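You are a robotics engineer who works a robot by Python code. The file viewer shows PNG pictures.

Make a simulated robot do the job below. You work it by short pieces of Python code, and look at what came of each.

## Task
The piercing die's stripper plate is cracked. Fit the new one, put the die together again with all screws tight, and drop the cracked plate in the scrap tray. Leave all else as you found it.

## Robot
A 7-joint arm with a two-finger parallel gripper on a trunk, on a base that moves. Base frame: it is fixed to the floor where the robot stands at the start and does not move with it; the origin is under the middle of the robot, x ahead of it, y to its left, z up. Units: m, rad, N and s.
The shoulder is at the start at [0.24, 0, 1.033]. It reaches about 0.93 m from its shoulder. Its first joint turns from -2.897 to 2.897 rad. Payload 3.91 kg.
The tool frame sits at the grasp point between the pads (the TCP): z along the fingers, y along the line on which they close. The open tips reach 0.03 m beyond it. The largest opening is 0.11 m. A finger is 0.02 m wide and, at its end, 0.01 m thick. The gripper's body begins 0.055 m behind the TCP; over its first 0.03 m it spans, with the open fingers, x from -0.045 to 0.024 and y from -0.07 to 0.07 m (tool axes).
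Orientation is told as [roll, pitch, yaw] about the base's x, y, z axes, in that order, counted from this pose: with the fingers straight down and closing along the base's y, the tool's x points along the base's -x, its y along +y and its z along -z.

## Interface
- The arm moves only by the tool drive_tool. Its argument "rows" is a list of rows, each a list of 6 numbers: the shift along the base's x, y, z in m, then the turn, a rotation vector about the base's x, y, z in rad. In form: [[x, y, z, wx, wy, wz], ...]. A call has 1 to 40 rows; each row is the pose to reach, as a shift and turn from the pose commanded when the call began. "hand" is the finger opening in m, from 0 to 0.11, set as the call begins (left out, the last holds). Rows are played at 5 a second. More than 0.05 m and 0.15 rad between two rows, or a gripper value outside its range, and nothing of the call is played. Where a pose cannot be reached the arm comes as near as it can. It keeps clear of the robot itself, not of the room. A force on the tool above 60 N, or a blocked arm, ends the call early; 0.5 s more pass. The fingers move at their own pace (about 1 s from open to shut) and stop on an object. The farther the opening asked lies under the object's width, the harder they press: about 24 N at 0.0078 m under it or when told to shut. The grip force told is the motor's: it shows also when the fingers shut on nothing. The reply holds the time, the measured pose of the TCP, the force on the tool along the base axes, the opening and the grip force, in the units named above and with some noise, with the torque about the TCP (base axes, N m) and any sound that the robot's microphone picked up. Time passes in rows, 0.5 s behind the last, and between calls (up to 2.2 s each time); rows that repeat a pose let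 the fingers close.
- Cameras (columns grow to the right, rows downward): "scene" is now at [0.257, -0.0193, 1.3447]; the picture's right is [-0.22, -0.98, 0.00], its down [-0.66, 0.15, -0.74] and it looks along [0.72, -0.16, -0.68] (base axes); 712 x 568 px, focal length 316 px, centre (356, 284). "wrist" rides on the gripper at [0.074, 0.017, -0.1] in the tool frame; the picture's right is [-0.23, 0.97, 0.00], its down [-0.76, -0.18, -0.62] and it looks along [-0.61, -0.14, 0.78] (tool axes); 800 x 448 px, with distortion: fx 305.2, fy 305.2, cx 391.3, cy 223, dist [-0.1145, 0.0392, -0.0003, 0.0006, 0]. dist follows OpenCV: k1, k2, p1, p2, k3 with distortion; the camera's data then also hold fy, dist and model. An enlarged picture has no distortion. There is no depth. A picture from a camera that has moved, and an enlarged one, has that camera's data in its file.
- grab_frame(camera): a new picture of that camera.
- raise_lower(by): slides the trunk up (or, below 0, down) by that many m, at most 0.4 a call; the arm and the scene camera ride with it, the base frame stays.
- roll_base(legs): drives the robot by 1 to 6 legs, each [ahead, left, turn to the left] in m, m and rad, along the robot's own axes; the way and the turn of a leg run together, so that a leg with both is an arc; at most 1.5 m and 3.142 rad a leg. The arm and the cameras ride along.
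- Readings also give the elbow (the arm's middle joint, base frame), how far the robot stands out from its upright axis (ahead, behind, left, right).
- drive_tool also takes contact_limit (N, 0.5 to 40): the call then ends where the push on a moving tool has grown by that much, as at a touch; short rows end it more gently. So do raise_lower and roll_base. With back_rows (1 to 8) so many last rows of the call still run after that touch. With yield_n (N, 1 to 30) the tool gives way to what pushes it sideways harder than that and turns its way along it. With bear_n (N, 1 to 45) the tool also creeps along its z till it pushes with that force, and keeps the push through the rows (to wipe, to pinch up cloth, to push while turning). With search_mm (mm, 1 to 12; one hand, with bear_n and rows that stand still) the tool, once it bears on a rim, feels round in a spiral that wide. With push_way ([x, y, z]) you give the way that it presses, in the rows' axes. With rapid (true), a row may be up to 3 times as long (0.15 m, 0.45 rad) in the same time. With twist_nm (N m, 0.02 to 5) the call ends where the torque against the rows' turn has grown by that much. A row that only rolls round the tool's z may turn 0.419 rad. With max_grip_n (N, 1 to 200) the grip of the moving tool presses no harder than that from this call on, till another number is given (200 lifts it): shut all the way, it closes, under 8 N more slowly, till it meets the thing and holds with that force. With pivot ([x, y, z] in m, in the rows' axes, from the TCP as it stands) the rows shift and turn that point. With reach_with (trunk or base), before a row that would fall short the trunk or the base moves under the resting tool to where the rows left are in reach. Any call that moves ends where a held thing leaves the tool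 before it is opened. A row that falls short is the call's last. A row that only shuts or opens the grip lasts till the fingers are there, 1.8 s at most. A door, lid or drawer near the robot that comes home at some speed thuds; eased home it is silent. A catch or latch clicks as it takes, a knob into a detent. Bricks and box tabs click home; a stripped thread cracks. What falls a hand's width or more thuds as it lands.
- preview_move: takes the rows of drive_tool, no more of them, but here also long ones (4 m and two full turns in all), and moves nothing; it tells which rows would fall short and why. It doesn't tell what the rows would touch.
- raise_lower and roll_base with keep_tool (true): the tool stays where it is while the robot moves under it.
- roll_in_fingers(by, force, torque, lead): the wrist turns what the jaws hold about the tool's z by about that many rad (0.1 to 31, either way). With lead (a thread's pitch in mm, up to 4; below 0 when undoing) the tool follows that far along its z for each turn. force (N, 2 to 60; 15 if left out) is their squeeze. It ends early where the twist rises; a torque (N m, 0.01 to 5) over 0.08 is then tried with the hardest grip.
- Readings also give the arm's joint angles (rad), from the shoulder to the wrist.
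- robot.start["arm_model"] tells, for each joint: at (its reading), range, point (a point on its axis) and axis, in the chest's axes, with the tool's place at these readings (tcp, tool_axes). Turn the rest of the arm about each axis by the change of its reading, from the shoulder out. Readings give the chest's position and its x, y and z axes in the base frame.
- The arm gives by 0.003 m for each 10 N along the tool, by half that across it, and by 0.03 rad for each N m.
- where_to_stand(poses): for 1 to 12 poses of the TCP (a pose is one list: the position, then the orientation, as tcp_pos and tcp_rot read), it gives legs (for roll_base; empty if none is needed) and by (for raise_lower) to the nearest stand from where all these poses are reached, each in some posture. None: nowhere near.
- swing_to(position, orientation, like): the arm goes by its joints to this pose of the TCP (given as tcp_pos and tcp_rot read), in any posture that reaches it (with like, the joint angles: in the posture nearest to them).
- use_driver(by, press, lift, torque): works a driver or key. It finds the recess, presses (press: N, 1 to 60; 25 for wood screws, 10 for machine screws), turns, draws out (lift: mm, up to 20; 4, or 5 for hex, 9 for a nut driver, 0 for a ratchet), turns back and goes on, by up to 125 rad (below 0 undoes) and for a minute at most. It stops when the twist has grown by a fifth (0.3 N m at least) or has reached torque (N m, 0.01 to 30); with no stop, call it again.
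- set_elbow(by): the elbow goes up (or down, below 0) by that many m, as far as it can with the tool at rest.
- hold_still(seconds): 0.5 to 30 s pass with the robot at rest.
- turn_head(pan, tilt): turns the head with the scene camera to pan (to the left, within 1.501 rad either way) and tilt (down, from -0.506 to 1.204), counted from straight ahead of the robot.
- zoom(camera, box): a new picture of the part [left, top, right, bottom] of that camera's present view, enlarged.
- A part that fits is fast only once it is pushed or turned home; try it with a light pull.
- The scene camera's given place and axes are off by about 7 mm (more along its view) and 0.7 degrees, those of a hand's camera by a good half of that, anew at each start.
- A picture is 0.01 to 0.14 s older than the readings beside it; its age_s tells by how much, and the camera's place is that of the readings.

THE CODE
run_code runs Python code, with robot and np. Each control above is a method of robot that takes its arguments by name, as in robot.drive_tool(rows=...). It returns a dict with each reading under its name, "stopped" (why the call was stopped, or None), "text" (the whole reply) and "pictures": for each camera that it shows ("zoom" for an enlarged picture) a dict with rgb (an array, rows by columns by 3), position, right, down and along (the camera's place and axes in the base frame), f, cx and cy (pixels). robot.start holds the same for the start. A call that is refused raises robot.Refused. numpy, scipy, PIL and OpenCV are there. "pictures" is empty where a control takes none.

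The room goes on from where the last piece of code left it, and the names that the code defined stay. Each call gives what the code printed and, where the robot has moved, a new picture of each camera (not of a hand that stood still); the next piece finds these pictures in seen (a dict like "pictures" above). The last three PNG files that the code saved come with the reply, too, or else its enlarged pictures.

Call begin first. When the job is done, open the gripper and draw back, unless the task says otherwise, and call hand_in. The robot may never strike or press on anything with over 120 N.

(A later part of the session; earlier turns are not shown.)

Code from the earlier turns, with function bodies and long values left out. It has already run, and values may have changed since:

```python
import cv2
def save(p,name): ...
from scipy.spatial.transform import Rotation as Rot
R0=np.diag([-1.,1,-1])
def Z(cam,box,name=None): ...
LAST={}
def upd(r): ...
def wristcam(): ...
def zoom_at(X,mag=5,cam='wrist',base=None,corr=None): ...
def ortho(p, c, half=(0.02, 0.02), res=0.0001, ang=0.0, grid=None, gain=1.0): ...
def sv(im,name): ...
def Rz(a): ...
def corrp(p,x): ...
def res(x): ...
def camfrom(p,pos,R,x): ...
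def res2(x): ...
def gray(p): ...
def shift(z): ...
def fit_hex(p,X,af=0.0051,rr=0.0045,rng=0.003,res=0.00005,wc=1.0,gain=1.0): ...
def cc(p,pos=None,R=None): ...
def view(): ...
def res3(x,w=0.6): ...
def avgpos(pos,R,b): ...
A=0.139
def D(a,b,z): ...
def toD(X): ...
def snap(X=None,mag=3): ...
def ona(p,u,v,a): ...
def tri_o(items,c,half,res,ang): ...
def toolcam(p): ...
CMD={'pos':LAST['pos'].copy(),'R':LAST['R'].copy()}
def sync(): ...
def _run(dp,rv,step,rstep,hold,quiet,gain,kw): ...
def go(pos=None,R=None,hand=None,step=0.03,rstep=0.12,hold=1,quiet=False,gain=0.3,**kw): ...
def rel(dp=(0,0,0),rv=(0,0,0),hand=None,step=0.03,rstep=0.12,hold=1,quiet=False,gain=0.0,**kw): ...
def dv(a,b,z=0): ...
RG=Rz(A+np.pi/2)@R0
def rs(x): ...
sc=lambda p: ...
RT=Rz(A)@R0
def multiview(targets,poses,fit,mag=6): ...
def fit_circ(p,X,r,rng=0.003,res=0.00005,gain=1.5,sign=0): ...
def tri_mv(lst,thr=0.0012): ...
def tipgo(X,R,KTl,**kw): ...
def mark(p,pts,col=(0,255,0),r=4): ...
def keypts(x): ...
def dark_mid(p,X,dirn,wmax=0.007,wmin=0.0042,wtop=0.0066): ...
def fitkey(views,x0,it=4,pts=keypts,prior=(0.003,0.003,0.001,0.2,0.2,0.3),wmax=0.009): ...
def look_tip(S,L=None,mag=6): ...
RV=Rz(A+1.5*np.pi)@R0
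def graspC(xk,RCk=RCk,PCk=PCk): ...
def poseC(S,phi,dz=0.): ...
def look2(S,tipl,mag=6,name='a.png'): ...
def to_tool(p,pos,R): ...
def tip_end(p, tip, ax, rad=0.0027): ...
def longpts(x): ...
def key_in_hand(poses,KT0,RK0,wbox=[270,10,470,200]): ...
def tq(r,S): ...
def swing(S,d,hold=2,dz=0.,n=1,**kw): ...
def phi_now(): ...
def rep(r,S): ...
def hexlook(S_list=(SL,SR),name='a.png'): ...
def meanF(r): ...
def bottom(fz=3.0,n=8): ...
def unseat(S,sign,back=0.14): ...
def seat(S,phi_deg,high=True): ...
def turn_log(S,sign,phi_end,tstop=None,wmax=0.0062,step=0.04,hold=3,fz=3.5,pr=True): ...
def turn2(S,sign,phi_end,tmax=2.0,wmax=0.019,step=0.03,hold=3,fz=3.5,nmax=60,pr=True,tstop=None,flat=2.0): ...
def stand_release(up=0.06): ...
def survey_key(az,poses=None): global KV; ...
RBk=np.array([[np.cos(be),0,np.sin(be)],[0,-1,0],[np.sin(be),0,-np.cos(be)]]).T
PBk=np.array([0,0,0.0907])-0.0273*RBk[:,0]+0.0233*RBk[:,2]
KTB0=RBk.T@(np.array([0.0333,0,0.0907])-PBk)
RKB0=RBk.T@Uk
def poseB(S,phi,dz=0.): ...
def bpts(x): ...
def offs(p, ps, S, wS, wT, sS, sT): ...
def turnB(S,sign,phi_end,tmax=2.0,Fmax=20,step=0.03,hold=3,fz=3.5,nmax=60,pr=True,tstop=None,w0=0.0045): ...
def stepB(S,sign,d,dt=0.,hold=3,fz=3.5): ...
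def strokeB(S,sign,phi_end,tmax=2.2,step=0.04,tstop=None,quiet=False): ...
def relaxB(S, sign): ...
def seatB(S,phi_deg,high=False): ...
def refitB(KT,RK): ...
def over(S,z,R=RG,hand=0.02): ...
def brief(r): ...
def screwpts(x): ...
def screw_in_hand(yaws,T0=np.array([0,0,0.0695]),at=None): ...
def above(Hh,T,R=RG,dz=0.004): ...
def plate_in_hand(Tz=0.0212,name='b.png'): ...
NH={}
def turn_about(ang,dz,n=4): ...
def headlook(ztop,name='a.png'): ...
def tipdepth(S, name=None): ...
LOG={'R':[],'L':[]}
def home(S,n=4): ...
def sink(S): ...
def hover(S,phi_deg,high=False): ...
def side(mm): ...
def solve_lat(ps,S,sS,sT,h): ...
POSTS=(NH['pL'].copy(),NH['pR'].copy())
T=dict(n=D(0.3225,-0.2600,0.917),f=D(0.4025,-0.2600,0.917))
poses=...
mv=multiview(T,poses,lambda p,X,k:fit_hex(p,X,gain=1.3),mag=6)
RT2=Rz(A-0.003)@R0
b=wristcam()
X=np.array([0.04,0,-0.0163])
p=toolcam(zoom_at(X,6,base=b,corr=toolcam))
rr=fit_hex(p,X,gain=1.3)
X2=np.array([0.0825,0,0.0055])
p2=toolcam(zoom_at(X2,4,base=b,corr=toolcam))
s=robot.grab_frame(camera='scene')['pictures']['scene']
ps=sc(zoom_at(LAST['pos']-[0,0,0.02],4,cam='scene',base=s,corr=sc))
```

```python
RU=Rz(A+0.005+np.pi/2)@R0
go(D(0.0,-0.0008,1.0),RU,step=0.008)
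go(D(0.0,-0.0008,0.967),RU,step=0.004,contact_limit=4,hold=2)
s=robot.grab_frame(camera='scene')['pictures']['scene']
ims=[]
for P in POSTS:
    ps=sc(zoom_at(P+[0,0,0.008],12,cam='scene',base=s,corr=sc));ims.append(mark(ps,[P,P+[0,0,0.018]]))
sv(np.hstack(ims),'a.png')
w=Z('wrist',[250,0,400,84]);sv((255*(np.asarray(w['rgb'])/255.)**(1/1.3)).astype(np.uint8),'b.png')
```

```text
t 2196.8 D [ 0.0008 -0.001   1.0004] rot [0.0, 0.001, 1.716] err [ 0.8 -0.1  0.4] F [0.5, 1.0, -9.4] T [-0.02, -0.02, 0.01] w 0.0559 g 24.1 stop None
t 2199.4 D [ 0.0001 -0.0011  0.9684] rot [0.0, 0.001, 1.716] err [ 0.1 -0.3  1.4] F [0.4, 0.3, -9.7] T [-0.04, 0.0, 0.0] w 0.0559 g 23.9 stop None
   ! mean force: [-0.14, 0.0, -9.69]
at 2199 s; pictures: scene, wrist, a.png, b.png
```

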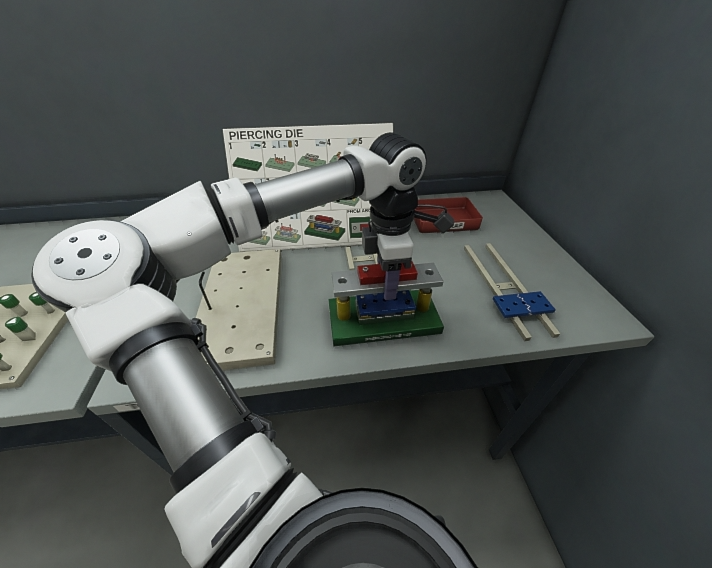

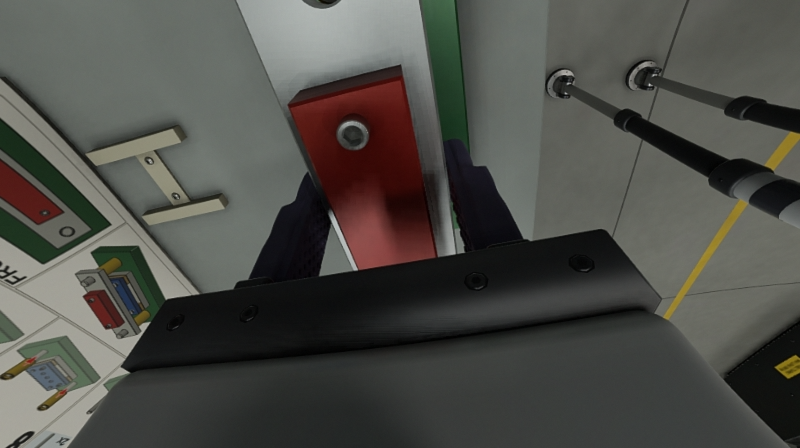

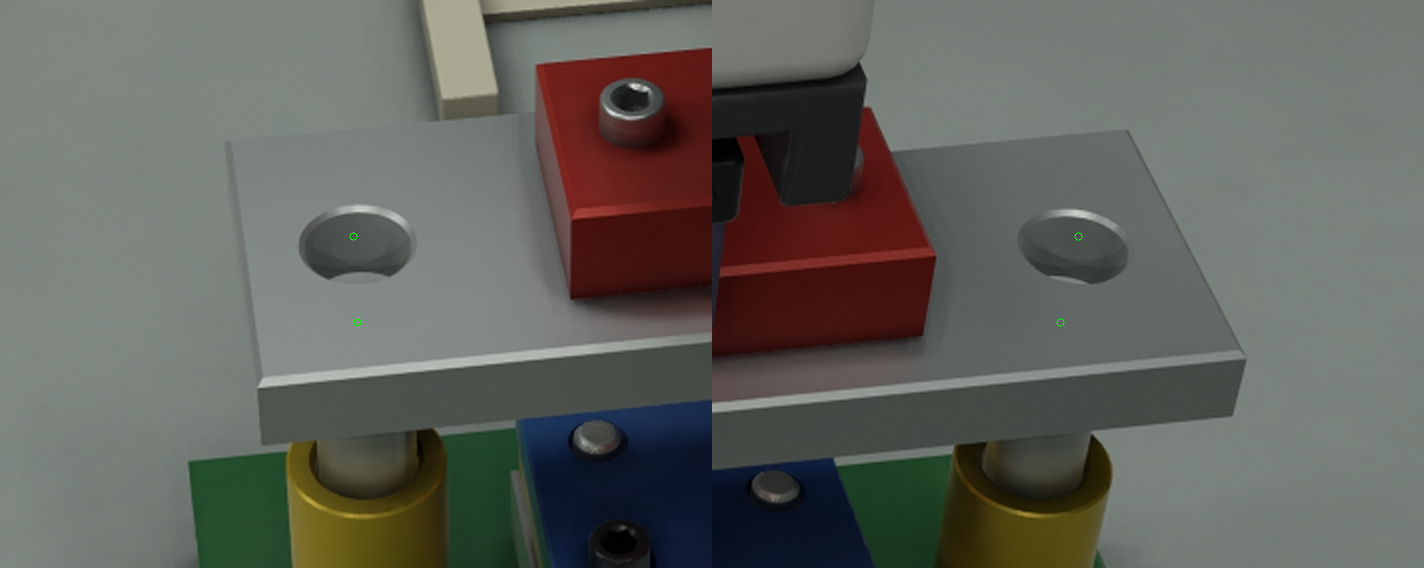

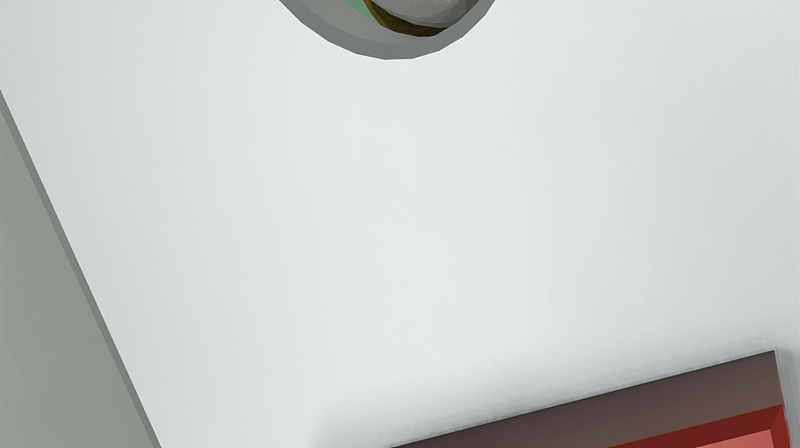

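```python
for i in range(10):
    r=rel((0,0,-0.004),step=0.001,contact_limit=3.5)
    if r['stopped']: break
upd(robot.hold_still(seconds=0.5));brief(LAST['r'])
s=robot.grab_frame(camera='scene')['pictures']['scene']
ps=sc(zoom_at(D(0,0,0.915),6,cam='scene',base=s,corr=sc));sv((255*(np.asarray(ps['rgb'])/255.)**(1/1.4)).astype(np.uint8),'a.png')
```

```text
t 2200.6 D [-0.0007 -0.0005  0.9623] rot [0.0, 0.001, 1.716] err [-0.8  0.3 -1.1] F [-0.6, -0.4, -8.5] T [-0.01, 0.01, -0.02] w 0.0559 g 23.9 stop None
t 2201.7 D [-0.0009 -0.0014  0.9602] rot [0.0, 0.001, 1.716] err [-0.8 -0.7  0.8] F [0.0, 0.7, -9.4] T [-0.02, -0.02, -0.02] w 0.0559 g 24.5 stop None
t 2203.6 D [-0.0003 -0.0013  0.955 ] rot [0.0, 0.001, 1.716] err [-0.3 -0.5 -0.4] F [-1.2, -0.5, -9.7] T [-0.02, -0.02, -0.04] w 0.0559 g 24.1 stop None
t 2204.9 D [ 0.     -0.0004  0.9502] rot [0.002, 0.001, 1.715] err [-0.1  0.5 -1.2] F [-1.7, 1.2, -9.3] T [0.0, 0.0, -0.05] w 0.0559 g 24.0 stop None
t 2206.2 D [ 0.0005 -0.0013  0.947 ] rot [0.002, 0.003, 1.715] err [ 0.5 -0.4 -0.4] F [-1.6, 0.1, -9.7] T [-0.03, 0.07, -0.05] w 0.0559 g 24.1 stop None
t 2207.5 D [ 0.001  -0.0005  0.9433] rot [0.002, 0.001, 1.715] err [ 0.9  0.5 -0.1] F [-2.0, 0.4, -9.2] T [-0.02, 0.05, -0.13] w 0.0559 g 24.3 stop None
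t 2208.9 D [ 0.0008 -0.0013  0.9419] rot [0.001, -0.002, 1.714] err [ 0.8 -0.3  2.5] F [-3.2, 0.5, -10.3] T [0.03, 0.06, -0.07] w 0.0559 g 24.1 stop stopped in row 5: the force on the tool changed by as much as was asked; the commanded pose now lies on the row's line, as far along as the tool got
   ! stopped in row 5: the force on the tool changed by as much as was asked; the commanded pose now lies on the row's line, as far along as the tool got
['mean force: [-2.39, 0.62, -10.49]'] [ 0.0008 -0.0013  0.9419] [0.001, -0.002, 1.714] 0.0559 23.9 [-1.9, -0.9, -10.1] [0.02, 0.05, -0.1] 2209.4
at 2209 s; pictures: scene, wrist, a.png
```

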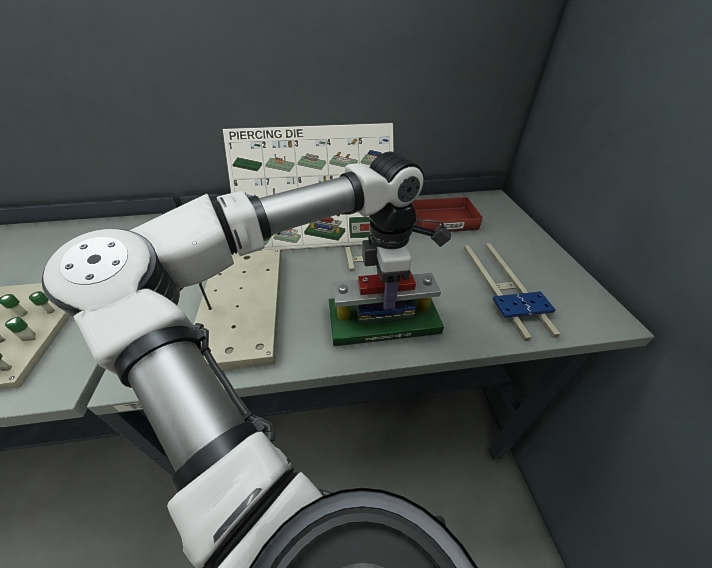

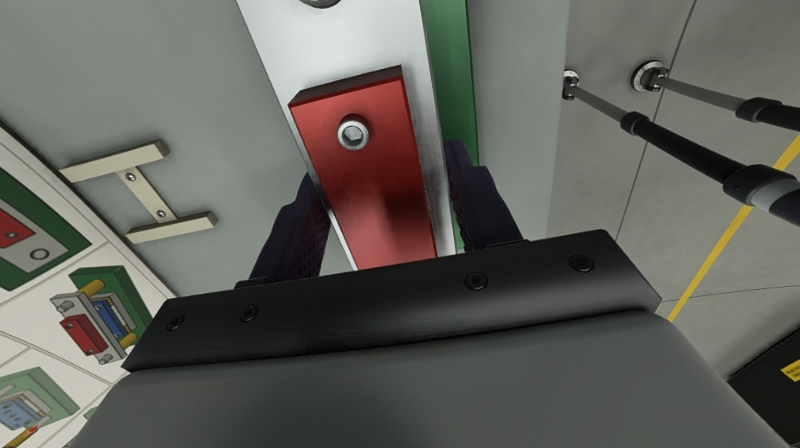

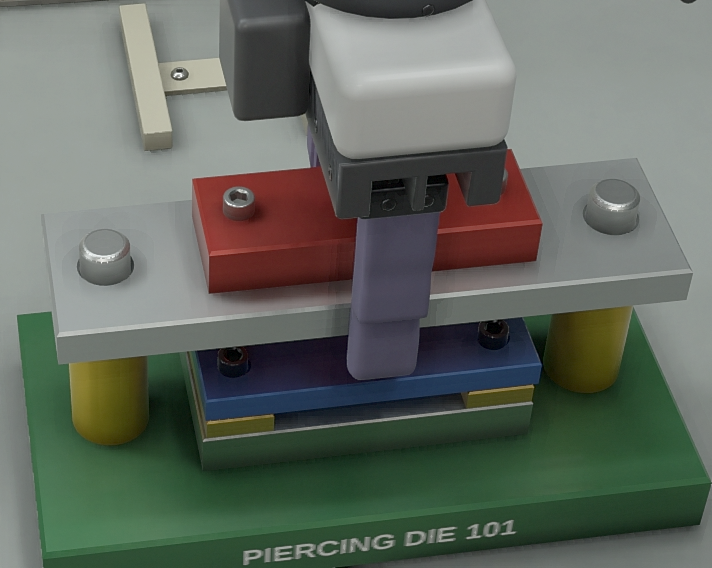

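```python
for i in range(10):
    F=meanF(LAST['r'])
    r=rel((np.clip(F[0]*0.00015,-0.0005,0.0005),np.clip(F[1]*0.00015,-0.0005,0.0005),-0.001),hold=3)
    if meanF(r)[2]>-4: break
s=robot.grab_frame(camera='scene')['pictures']['scene']
ps=sc(zoom_at(D(0,0,0.915),6,cam='scene',base=s,corr=sc));sv((255*(np.asarray(ps['rgb'])/255.)**(1/1.4)).astype(np.uint8),'a.png')
```

```text
t 2210.3 D [ 0.0007 -0.0014  0.9398] rot [0.001, 0.001, 1.711] err [ 0.3 -0.2 -1.1] F [-2.8, -0.6, -8.6] T [-0.04, 0.08, -0.1] w 0.0559 g 23.7 stop None
   ! mean force: [-2.08, 0.13, -9.19]
t 2211.2 D [ 0.0008 -0.0002  0.9395] rot [0.001, -0.001, 1.711] err [ 0.6  1.  -0.4] F [-1.2, 0.3, -9.2] T [-0.02, 0.03, -0.08] w 0.0559 g 24.2 stop None
   ! mean force: [-1.94, 0.42, -9.11]
t 2212.1 D [ 0.0008 -0.0002  0.9395] rot [0.001, -0.001, 1.711] err [0.9 0.9 0.6] F [-0.7, -0.4, -8.5] T [-0.01, 0.03, -0.09] w 0.0559 g 23.8 stop None
   ! mean force: [-1.97, 0.25, -9.14]
t 2213.0 D [-0.0005 -0.0018  0.9379] rot [0.0, -0.001, 1.715] err [ 0.1 -0.9  0. ] F [-0.3, 0.1, -9.5] T [-0.02, -0.01, 0.01] w 0.0559 g 24.0 stop None
   ! mean force: [-0.29, 0.09, -9.49]
t 2213.9 D [-0.0003 -0.0021  0.936 ] rot [0.0, -0.001, 1.713] err [ 0.3 -1.2 -0.9] F [-1.5, 0.2, -9.8] T [-0.03, 0.01, -0.03] w 0.0559 g 24.0 stop None
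   ! mean force: [-0.7, 0.29, -9.53]
t 2214.8 D [-0.0005 -0.0006  0.9354] rot [0.0, -0.001, 1.715] err [ 0.   0.2 -0.5] F [-0.3, -0.2, -8.6] T [-0.01, -0.01, -0.01] w 0.0559 g 23.8 stop None
   ! mean force: [-0.33, 0.23, -9.92]
t 2215.7 D [-0.0005 -0.0007  0.9352] rot [0.0, 0.001, 1.713] err [0.2 0.1 0.3] F [-1.0, 0.3, -7.0] T [-0.07, 0.06, -0.03] w 0.0559 g 24.1 stop None
   ! mean force: [-1.24, 0.33, -5.95]
t 2216.6 D [-0.0008 -0.0006  0.9353] rot [-0.002, 0.001, 1.715] err [-0.1  0.   1.4] F [2.4, 0.3, -2.2] T [-0.05, -0.02, -0.01] w 0.0559 g 23.8 stop None
   ! mean force: [1.73, -0.04, -2.83]
at 2217 s; pictures: scene, wrist, a.png
```

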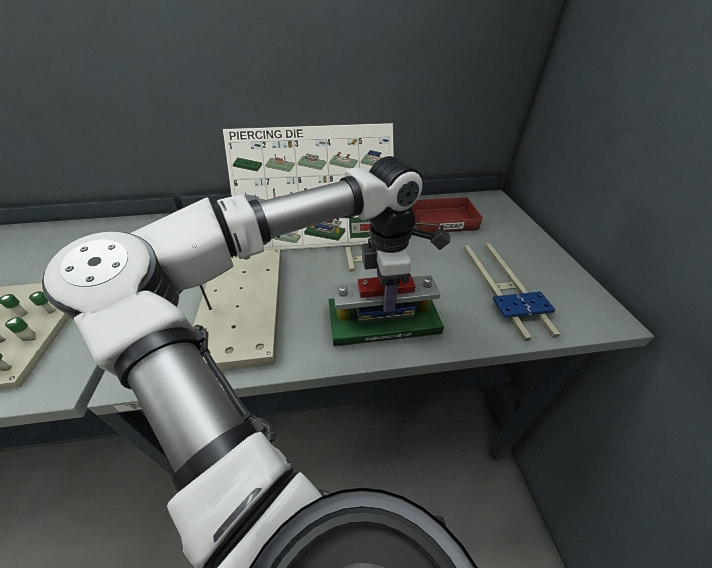

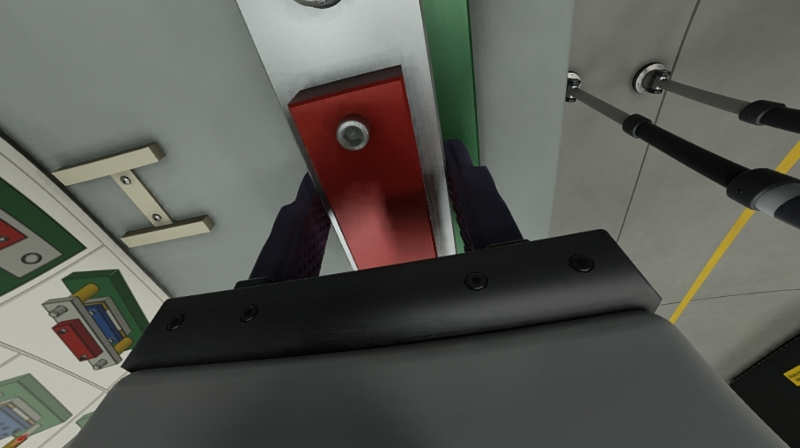

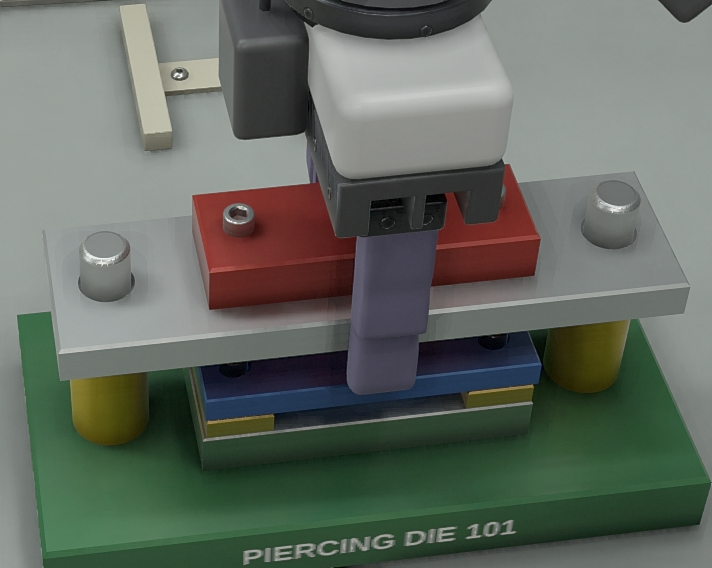

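```python
rel((0,0,-0.0004),hold=2)
rel(hand=0.08,hold=4,quiet=True)
rel((0,0,0.08),step=0.01,quiet=True)
T=dict(L=D(-0.0007,0.0395,0.952),R=D(-0.0003,-0.0405,0.952))
poses=[(D(0.0,-0.01,1.03),RG),(D(0.0,0.01,1.03),RG),(D(0.0,0.0,1.03),Rz(A+np.pi/2-0.6)@R0),(D(0.0,0.0,1.03),Rz(A+np.pi/2+0.6)@R0),(D(-0.0,0.0,1.03),Rz(A+np.pi)@R0)]
mv=multiview(T,poses,lambda p,X,k:fit_hex(p,X,gain=1.3),mag=6)
for k in T:
    X,e=tri_mv(mv[k]);NH[k]=X;print(k,toD(X),e,[np.round(toD(rr[0])[:2],4).tolist() for p,rr in mv[k]],[round(np.degrees(rr[1]),1) for p,rr in mv[k]])
go(D(0.03,0.2,1.05),Rz(A+1.25*np.pi)@R0,quiet=True)
s=robot.grab_frame(camera='scene')['pictures']['scene']
ps=sc(zoom_at(D(0,0,0.915),6,cam='scene',base=s,corr=sc));sv((255*(np.asarray(ps['rgb'])/255.)**(1/1.4)).astype(np.uint8),'b.png')
```

```text
t 2217.3 D [-0.001  -0.0006  0.9353] rot [-0.004, 0.003, 1.715] err [-0.3  0.   1.8] F [2.3, 0.2, 0.5] T [-0.05, -0.03, -0.03] w 0.0559 g 23.7 stop None
   ! mean force: [2.72, -0.09, -0.96]
L [-0.001   0.0402  0.9513] [0.0007, 0.0002, 0.0003, 0.0003, 0.0004] [[-0.0016, 0.04], [-0.0009, 0.0397], [-0.001, 0.0396], [-0.001, 0.04], [-0.0003, 0.0397]] [np.float64(38.0), np.float64(36.0), np.float64(39.0), np.float64(37.0), np.float64(38.0)]
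R [-0.0006 -0.0403  0.9514] [0.0007, 0.0001, 0.0004, 0.0002, 0.0004] [[-0.0013, -0.0402], [-0.0005, -0.0404], [-0.0004, -0.0406], [-0.0006, -0.0402], [0.0001, -0.0404]] [np.float64(41.0), np.float64(38.0), np.float64(38.0), np.float64(15.0), np.float64(39.0)]
at 2234 s; pictures: scene, wrist, a.png, b.png
```

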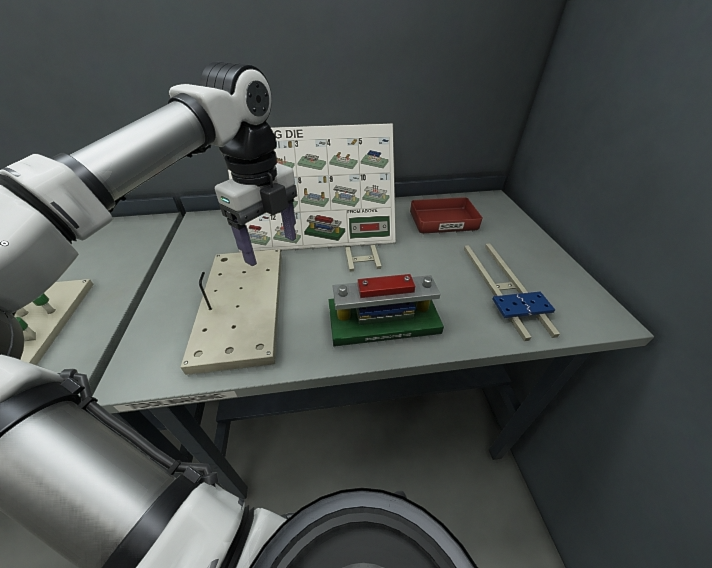

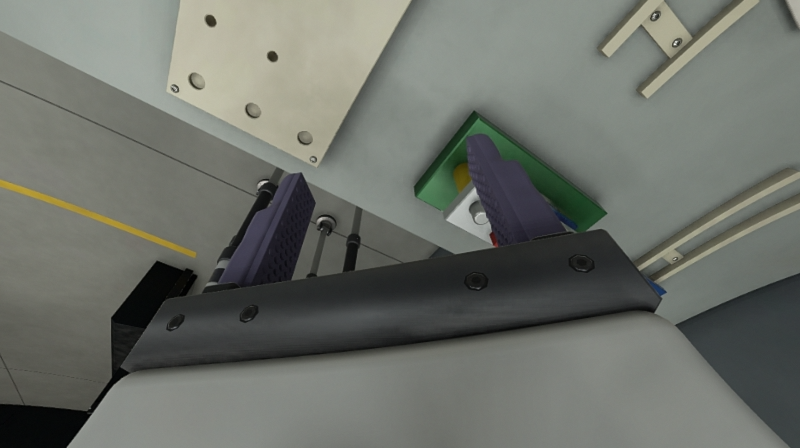

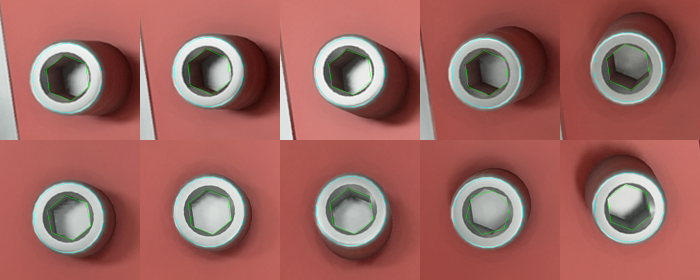

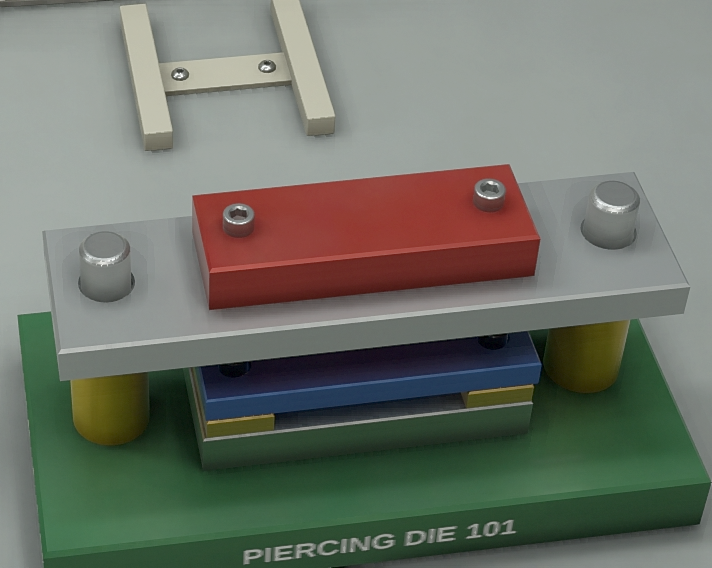

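```python
TL=D(-0.001,0.0399,0.9512);TR=D(-0.0006,-0.0403,0.9512)
go(D(0.06,0.37,1.03),RV,quiet=True)
xk,Rk=survey_key(A)
RC_=Rk@RBk;PC_=xk[:3]+Rk@PBk;print(toD(PC_))
go(D(0.05,0.355,1.02),Rz(A+1.3*np.pi)@R0,hand=0.022,quiet=True)
go(D(0.05,0.355,1.01),Rz(A+np.pi)@R0,quiet=True)
```

```text
n 71 rms mm 0.4390372674288679
[0.0567 0.3551 0.8443] [[ 0.9986  0.0337  0.0404]
 [-0.0336  0.9994 -0.0036]
 [-0.0405  0.0022  0.9992]]
[0.0499 0.3552 0.9005]
at 2252 s; pictures: scene, wrist, a.png
```

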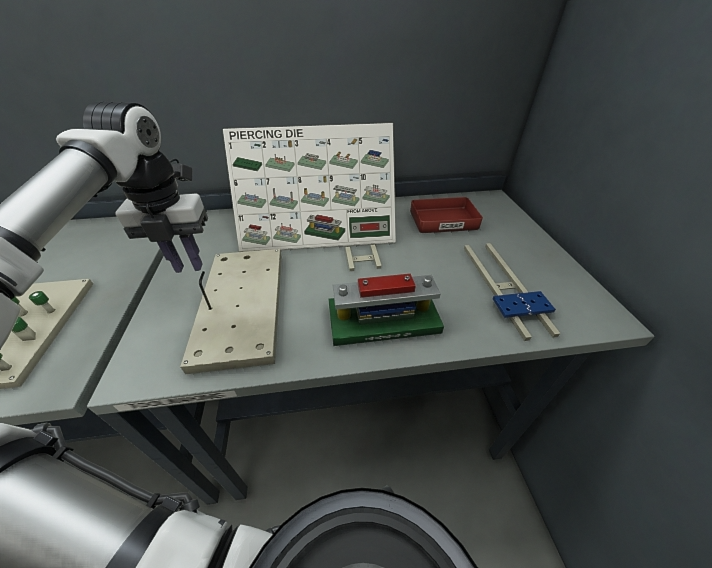

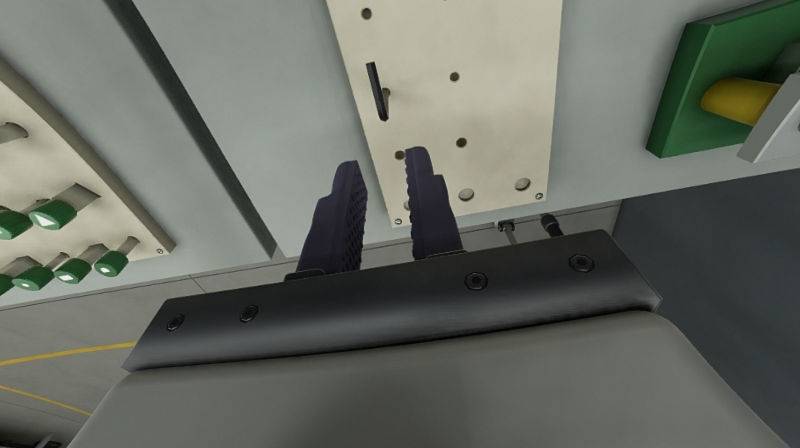

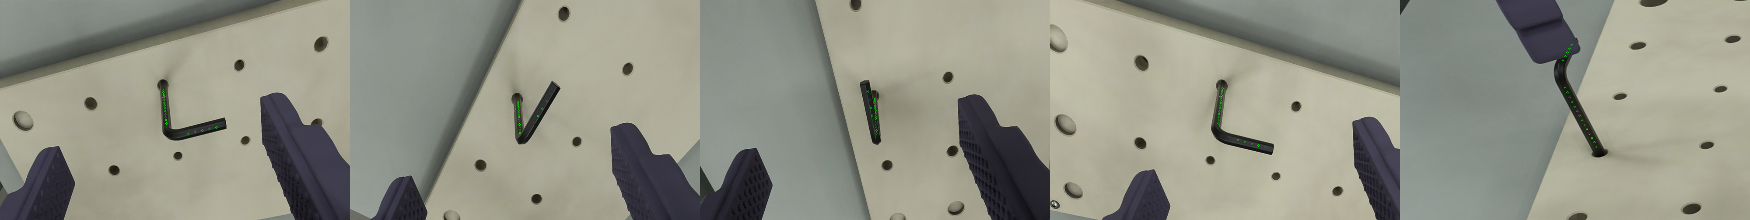

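```python
graspC(xk,RBk,PBk)
rel(hand=0.0,hold=6)
rel(Rk[:,2]*0.012,step=0.002,contact_limit=5)
rel(Rk[:,2]*0.02,step=0.004,contact_limit=5)
rel((0,0,0.07),step=0.015)
go(D(0.0,0.27,1.04),Rz(A+0.8*np.pi)@R0,quiet=True)
xb,Rb,LT=refitB(KTB0,RKB0)
print(xb[:3],Rb)
```

```text
t 2253.2 D [0.0516 0.3553 0.9702] rot [-0.006, 0.574, -3.039] err [ 1.6  0.3 -0.3] F [0.7, 0.4, -0.4] T [0.03, 0.03, -0.02] w 0.022 g 0.1 stop None
t 2254.1 D [0.0517 0.3547 0.9397] rot [-0.007, 0.571, -3.04] err [ 1.8 -0.3 -0.8] F [-0.3, -0.4, 1.0] T [-0.01, -0.02, 0.0] w 0.022 g 0.0 stop None
t 2255.7 D [0.0501 0.3561 0.9107] rot [-0.005, 0.571, -3.04] err [0.  0.9 0.2] F [-0.3, 0.3, 0.3] T [-0.01, 0.0, 0.0] w 0.022 g 0.1 stop None
t 2256.9 D [0.048  0.3552 0.9011] rot [-0.007, 0.571, -3.04] err [-1.9 -0.3  0.6] F [-0.2, 1.2, 0.1] T [0.0, -0.02, 0.02] w 0.022 g 0.0 stop None
t 2259.1 D [0.0499 0.3551 0.9004] rot [0.004, 0.572, -3.033] err [ 0.6 -0.1 -0.3] F [0.2, 0.0, -0.5] T [-0.01, -0.03, 0.0] w 0.0042 g 23.5 stop None
   ! mean force: [0.06, -0.01, -0.11]
t 2260.7 D [0.0505 0.3545 0.914 ] rot [0.004, 0.572, -3.033] err [ 0.7 -0.6  1.3] F [0.6, 0.0, 0.3] T [-0.03, 0.0, 0.01] w 0.0042 g 23.7 stop None
t 2262.1 D [0.0521 0.3556 0.9334] rot [0.004, 0.572, -3.033] err [1.4 0.6 0.7] F [-0.7, -0.9, -0.2] T [-0.02, -0.01, 0.01] w 0.0042 g 24.2 stop None
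t 2263.7 D [0.0509 0.3569 1.0024] rot [0.004, 0.572, -3.033] err [-0.   1.8 -0.3] F [0.0, 0.4, 0.5] T [0.01, 0.0, -0.03] w 0.0042 g 24.0 stop None
n 42 rms mm 0.2457863051941734
[-0.0001 -0.0002  0.0007] [[ 0.9998 -0.0183 -0.0096]
 [ 0.0184  0.9998  0.0106]
 [ 0.0094 -0.0108  0.9999]] [-1.3, -0.9, -2.7, -1.3]
long tip [-0.0248  0.0015  0.0514] [ 0.3  0.6 -0.1]
[ 0.054   0.0002 -0.0045] [[ 0.5658 -0.0016 -0.8246]
 [-0.0184 -0.9998 -0.0106]
 [-0.8244  0.0212 -0.5657]]
at 2273 s; pictures: scene, wrist, a.png
```

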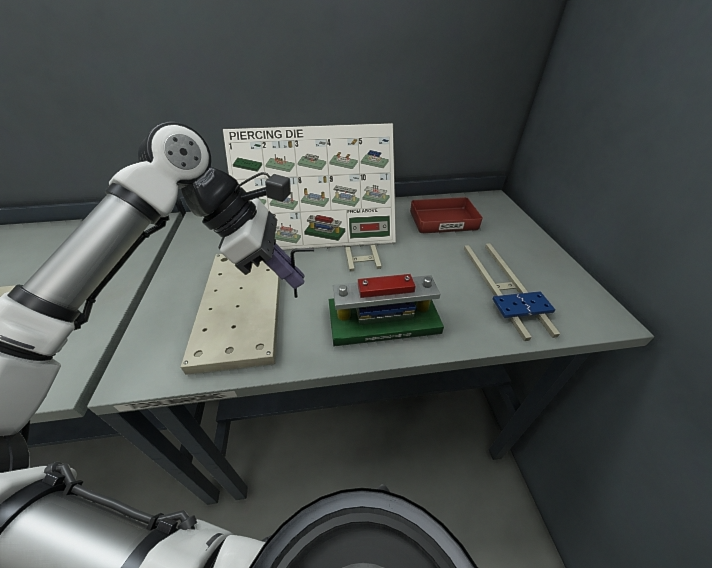

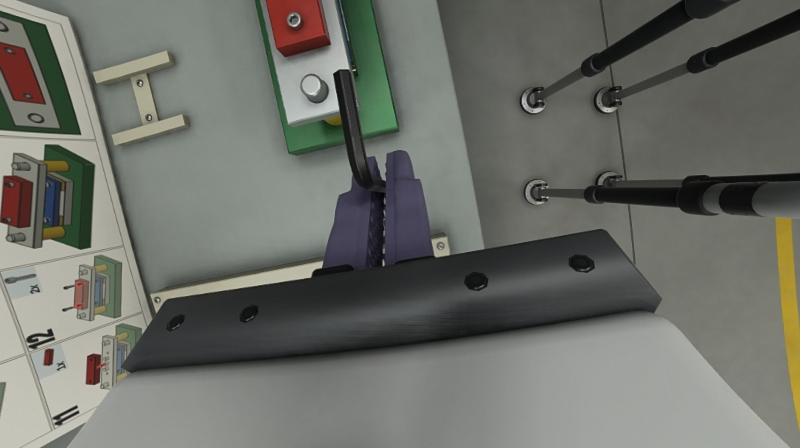

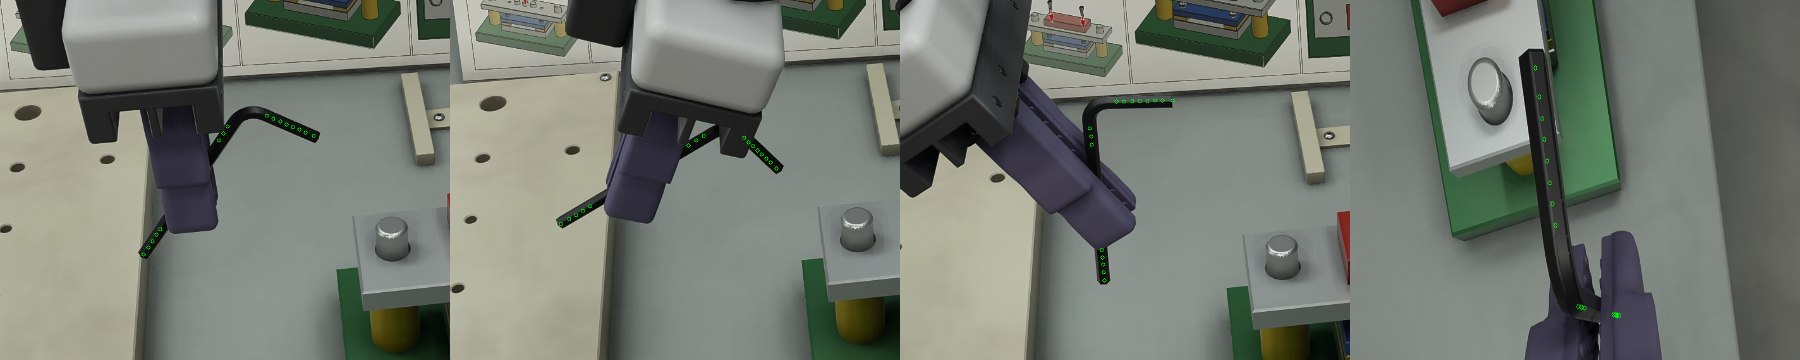

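```python
c_,s_=0.5658,0.8245
RKC=np.array([[c_,0,-s_],[0,-1,0],[-s_,0,-c_]]);KTC=xb[:3]-Rb[:,2]*0.0012+RKC[:,0]*0.0008;KTC[1]=-0.0001
print(KTC)
go(D(-0.04,0.05,1.09),RG,quiet=True)
upd(robot.roll_base(legs=[[-0.06,0,0]]));sync();print(LAST['r']['robot x, y, heading'],LAST['q'])
P_,R_=poseC(TR,np.radians(248),0.08)
rv=Rot.from_matrix(R_@CMD['R'].T).as_rotvec()
pv=robot.preview_move(rows=[np.r_[P_-CMD['pos'],rv].tolist(),np.r_[P_-[0,0,0.08]-CMD['pos'],rv].tolist()]);print(pv['text'])
go(P_,R_,quiet=True)
p,ps=hover(TR,248,True);print(LAST['q'])
```

```text
[ 0.0554 -0.0001 -0.0045]
[-0.0612, 0.0042, -0.001] [-1.072  2.044  1.164  1.866  0.99   1.777  0.476]
would fall short: row 1 (row 1: joint 2, 6 at its end (1 is at the shoulder); short by 0.042 m and 0.349 rad; another posture of the arm reaches the last pose; with reach_with the robot looks for a place from which the rows are in reach)
tip-S [ 1.1693 -0.2424  2.4331]
[-0.408  2.094  1.81   1.724  1.754  1.991  0.831]
at 2283 s; pictures: scene, wrist, a.png
```

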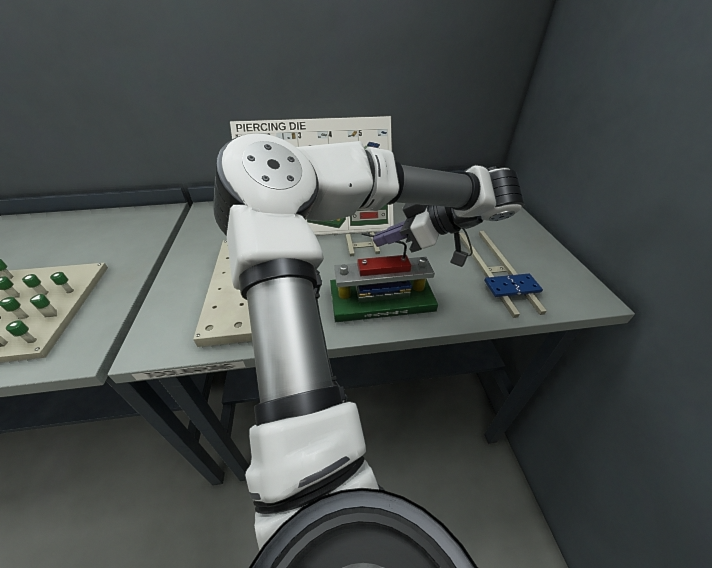

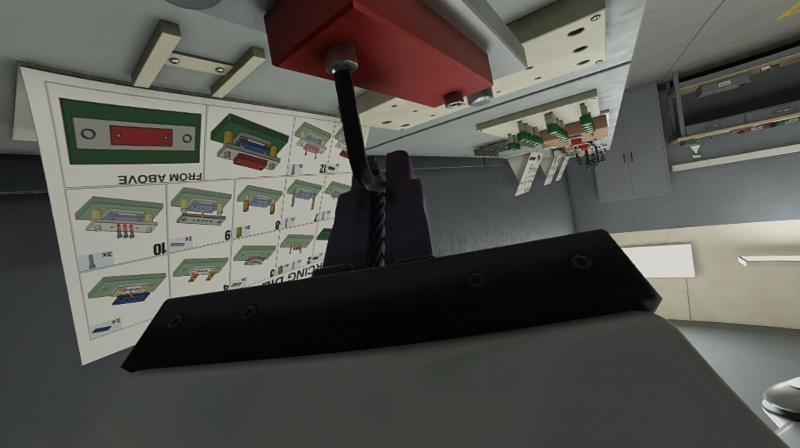

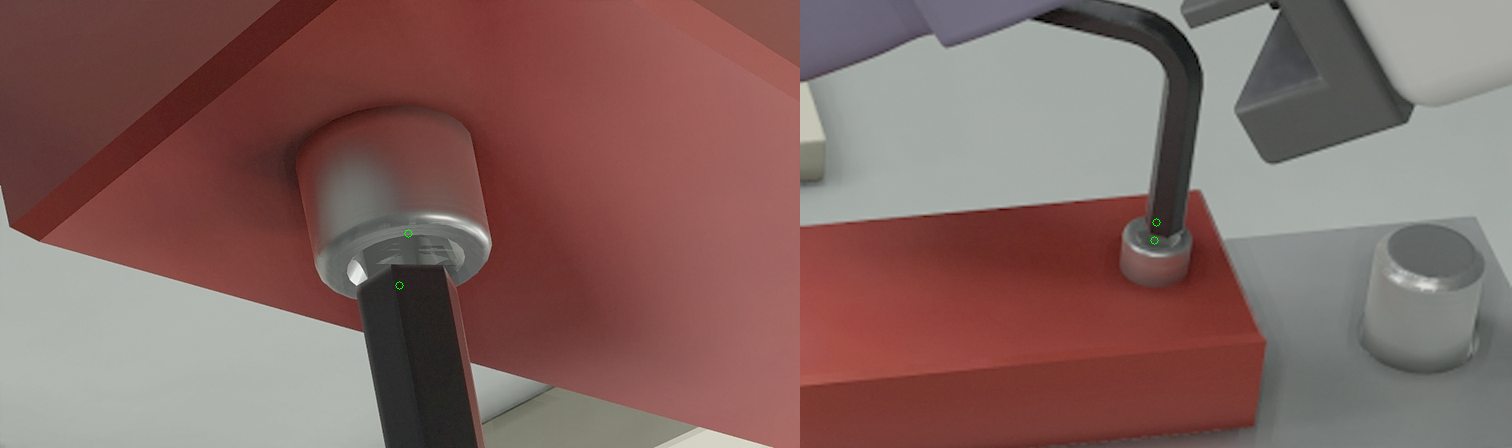

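```python
d=offs(p,ps,TR,(406,260),(407,288),(1157,239),(1165,228))
rel((-d[0],-d[1],0),hold=3,quiet=True)
z=sink(TR)
p,ps=look2(TR,KTC,name='b.png')
if z<-2.0:
    lg=strokeB(TR,-1,225,tmax=1.3,step=0.025,quiet=True)
    p,ps=look2(TR,KTC)
```

```text
tip-S (die) mm [-0.37 -0.89  2.03] [0.0001, 0.0001]
bottom 1 [ 0.4  -0.29  3.32] [ 0.7078 -0.0582  0.9925]
home: tip [ 2.1  0.6 -3.4] [-0.44  1.59  5.05]
tip-S [ 2.0818  0.6489 -3.3732]
[(249.2, 0.03, 0), (247.5, -0.03, 0), (246.1, -0.06, -1), (244.5, 0.03, -1), (243.0, -0.0, -1), (241.7, 0.09, -1), (240.4, 0.11, -1), (239.1, 0.08, -1), (238.0, 0.07, 0), (236.2, 0.11, 0), (235.0, 0.11, -1), (233.3, 0.07, 0), (232.0, 0.1, -1), (230.6, 0.1, 0), (228.9, 0.19, 0), (227.5, 0.15, 0), (226.2, 0.12, 0), (224.8, 0.17, 0)]
tip-S [ 0.0373  0.0722 -3.5067]
at 2306 s; pictures: scene, wrist, b.png, a.png
```

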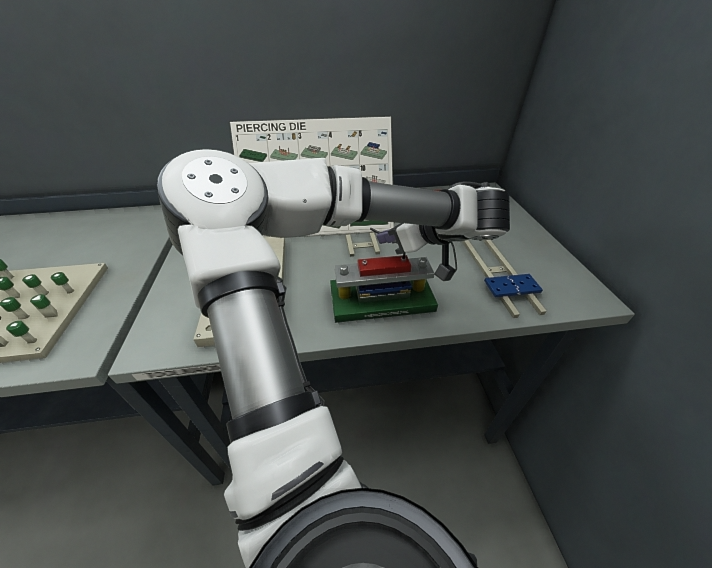

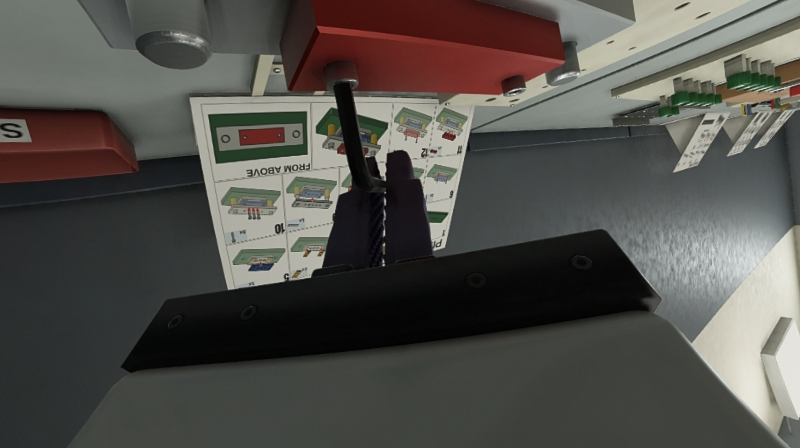

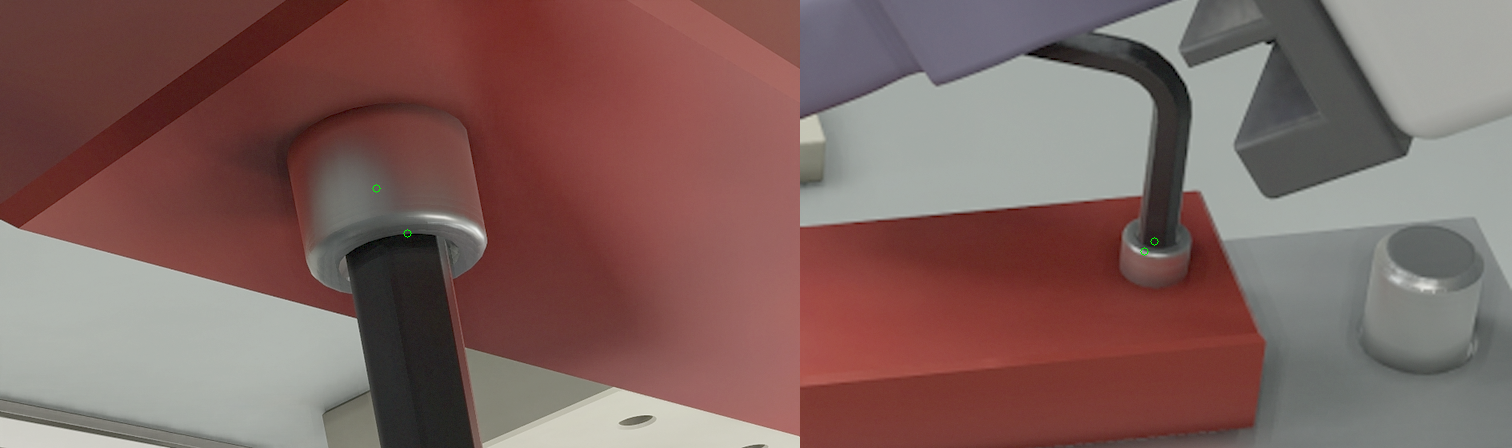

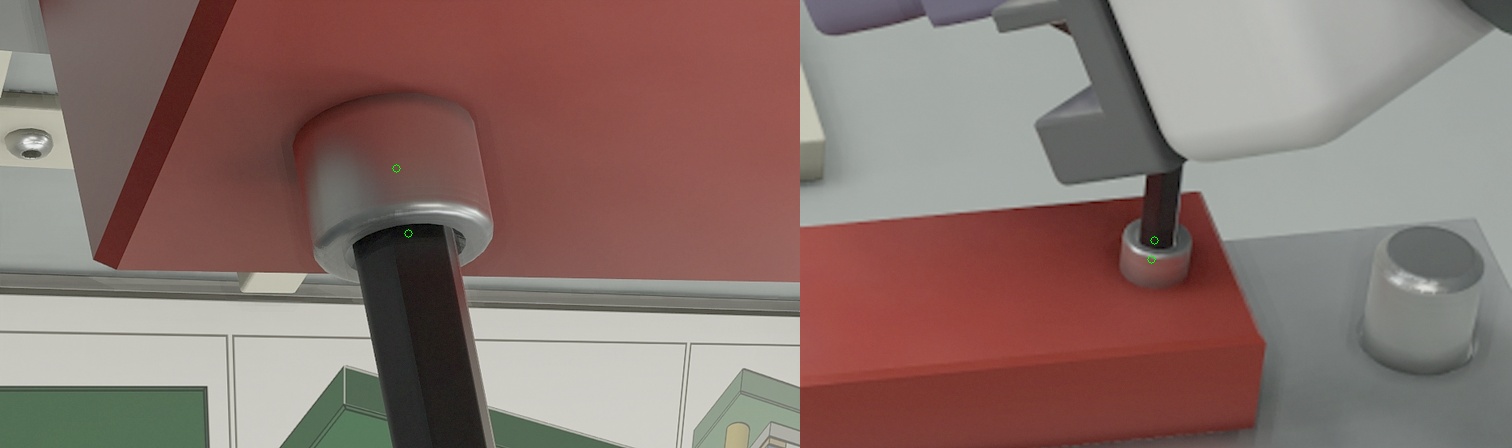

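```python
ph=relaxB(TR,-1);print(ph)
rel((0,0,0.006),hold=2,quiet=True)
p,ps=look2(TR,KTC,name='b.png')
rel((0,0,0.03),step=0.01,hold=2,quiet=True)
s=robot.grab_frame(camera='scene')['pictures']['scene'];vs=[]
for S in (TL,TR):
    ps_=sc(zoom_at(S,6,cam='scene',base=s,corr=sc))
    Xw,yaw,s_,vis=fit_hex(ps_,S,gain=1.0);vs.append(vis);print(toD(Xw),np.degrees(yaw))
    vs.append(ortho(ps_,S,(0.009,0.009),0.00005))
sv(np.hstack([cv2.resize(v,(360,360)) for v in vs]),'a.png')
```

```text
phi -129.8 Tz -0.04 F [1.8, 0.3, 2.8] T [-0.1, -0.03, 0.0] w 0.0043 tip [ 0.7  0.2 -3.5] 
230.20418418987424
tip-S [ 1.4142 -0.0612 11.6616]
[-0.0009  0.0394  0.9512] 37.999999999999964
[-0.0005 -0.0406  0.9512] 15.999999999999984
at 2311 s; pictures: scene, wrist, b.png, a.png
```

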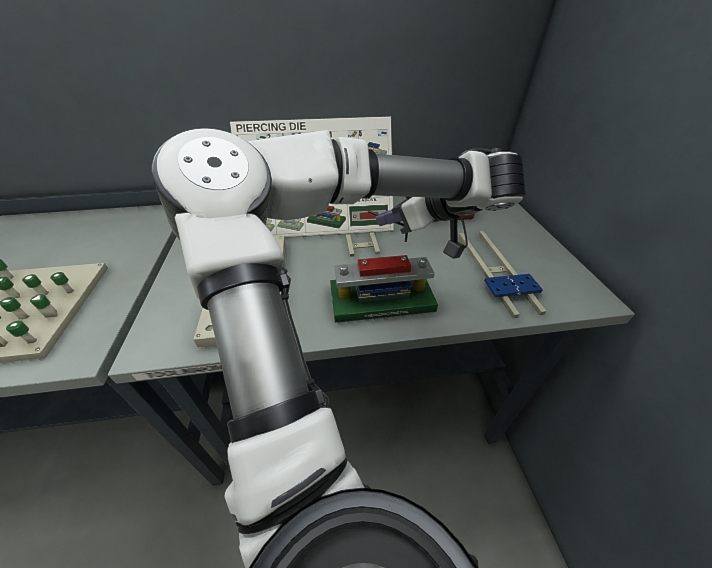

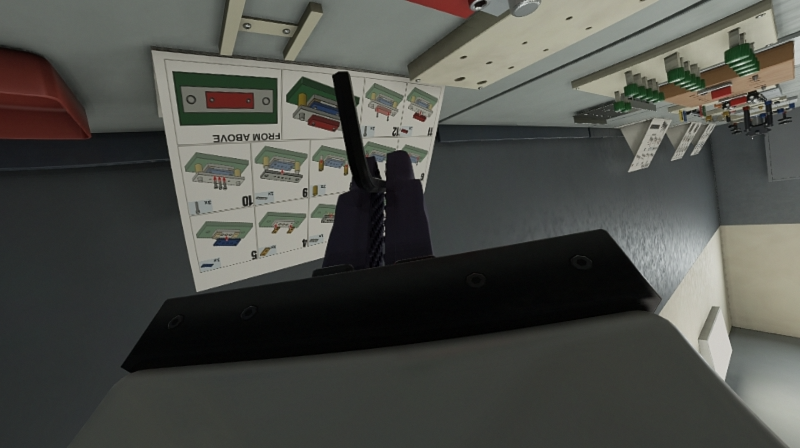

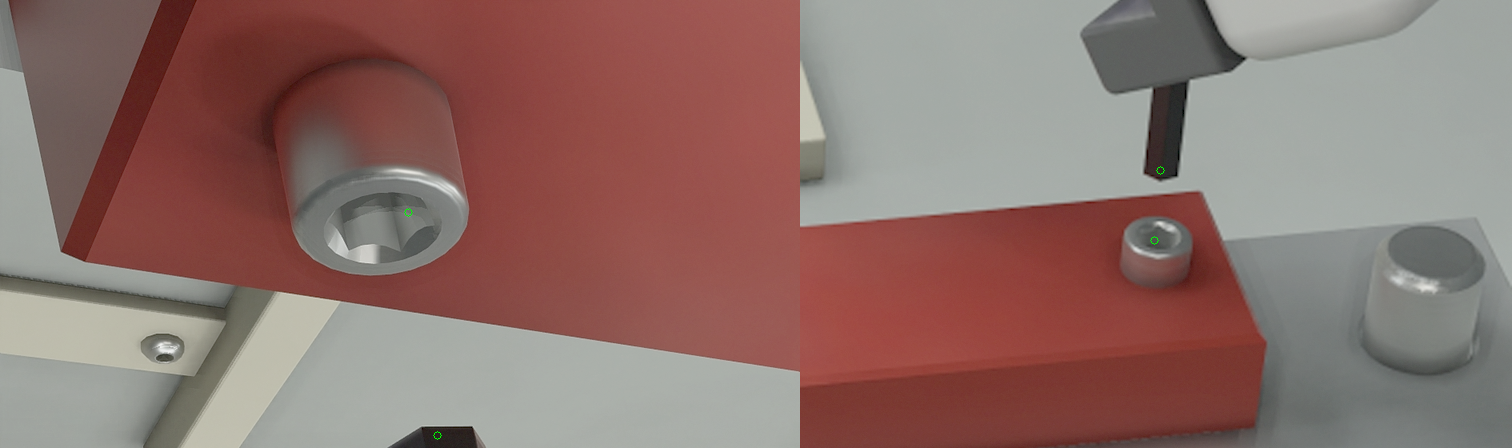

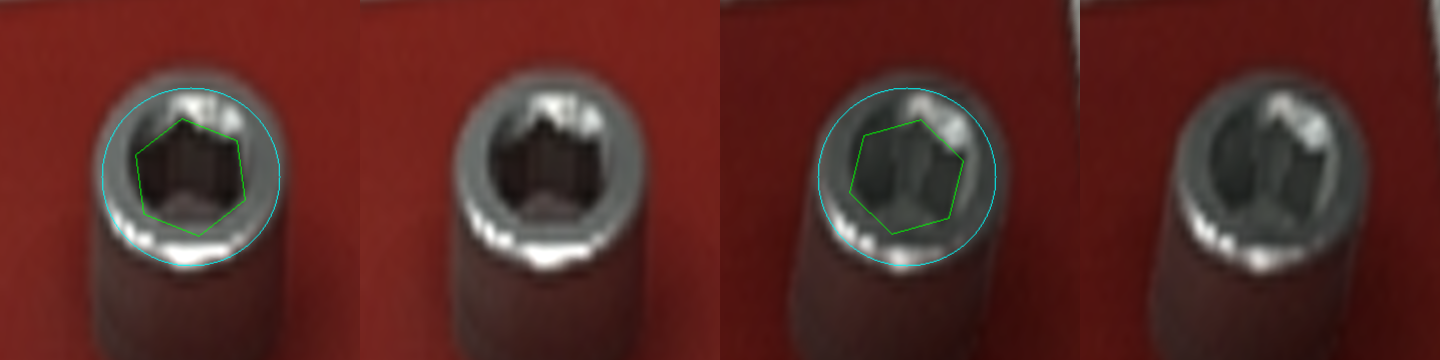

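```python
LOG['TR']=[lg]
go(*poseC(TR,np.radians(230),0.02),step=0.006,quiet=True,contact_limit=5)
go(*poseC(TR,np.radians(230),0.003),step=0.003,contact_limit=3,quiet=True,hold=2)
p,ps=look2(TR,KTC)
```

```text
tip-S [0.7725 1.9062 2.6866]
at 2314 s; pictures: scene, wrist, a.png
```

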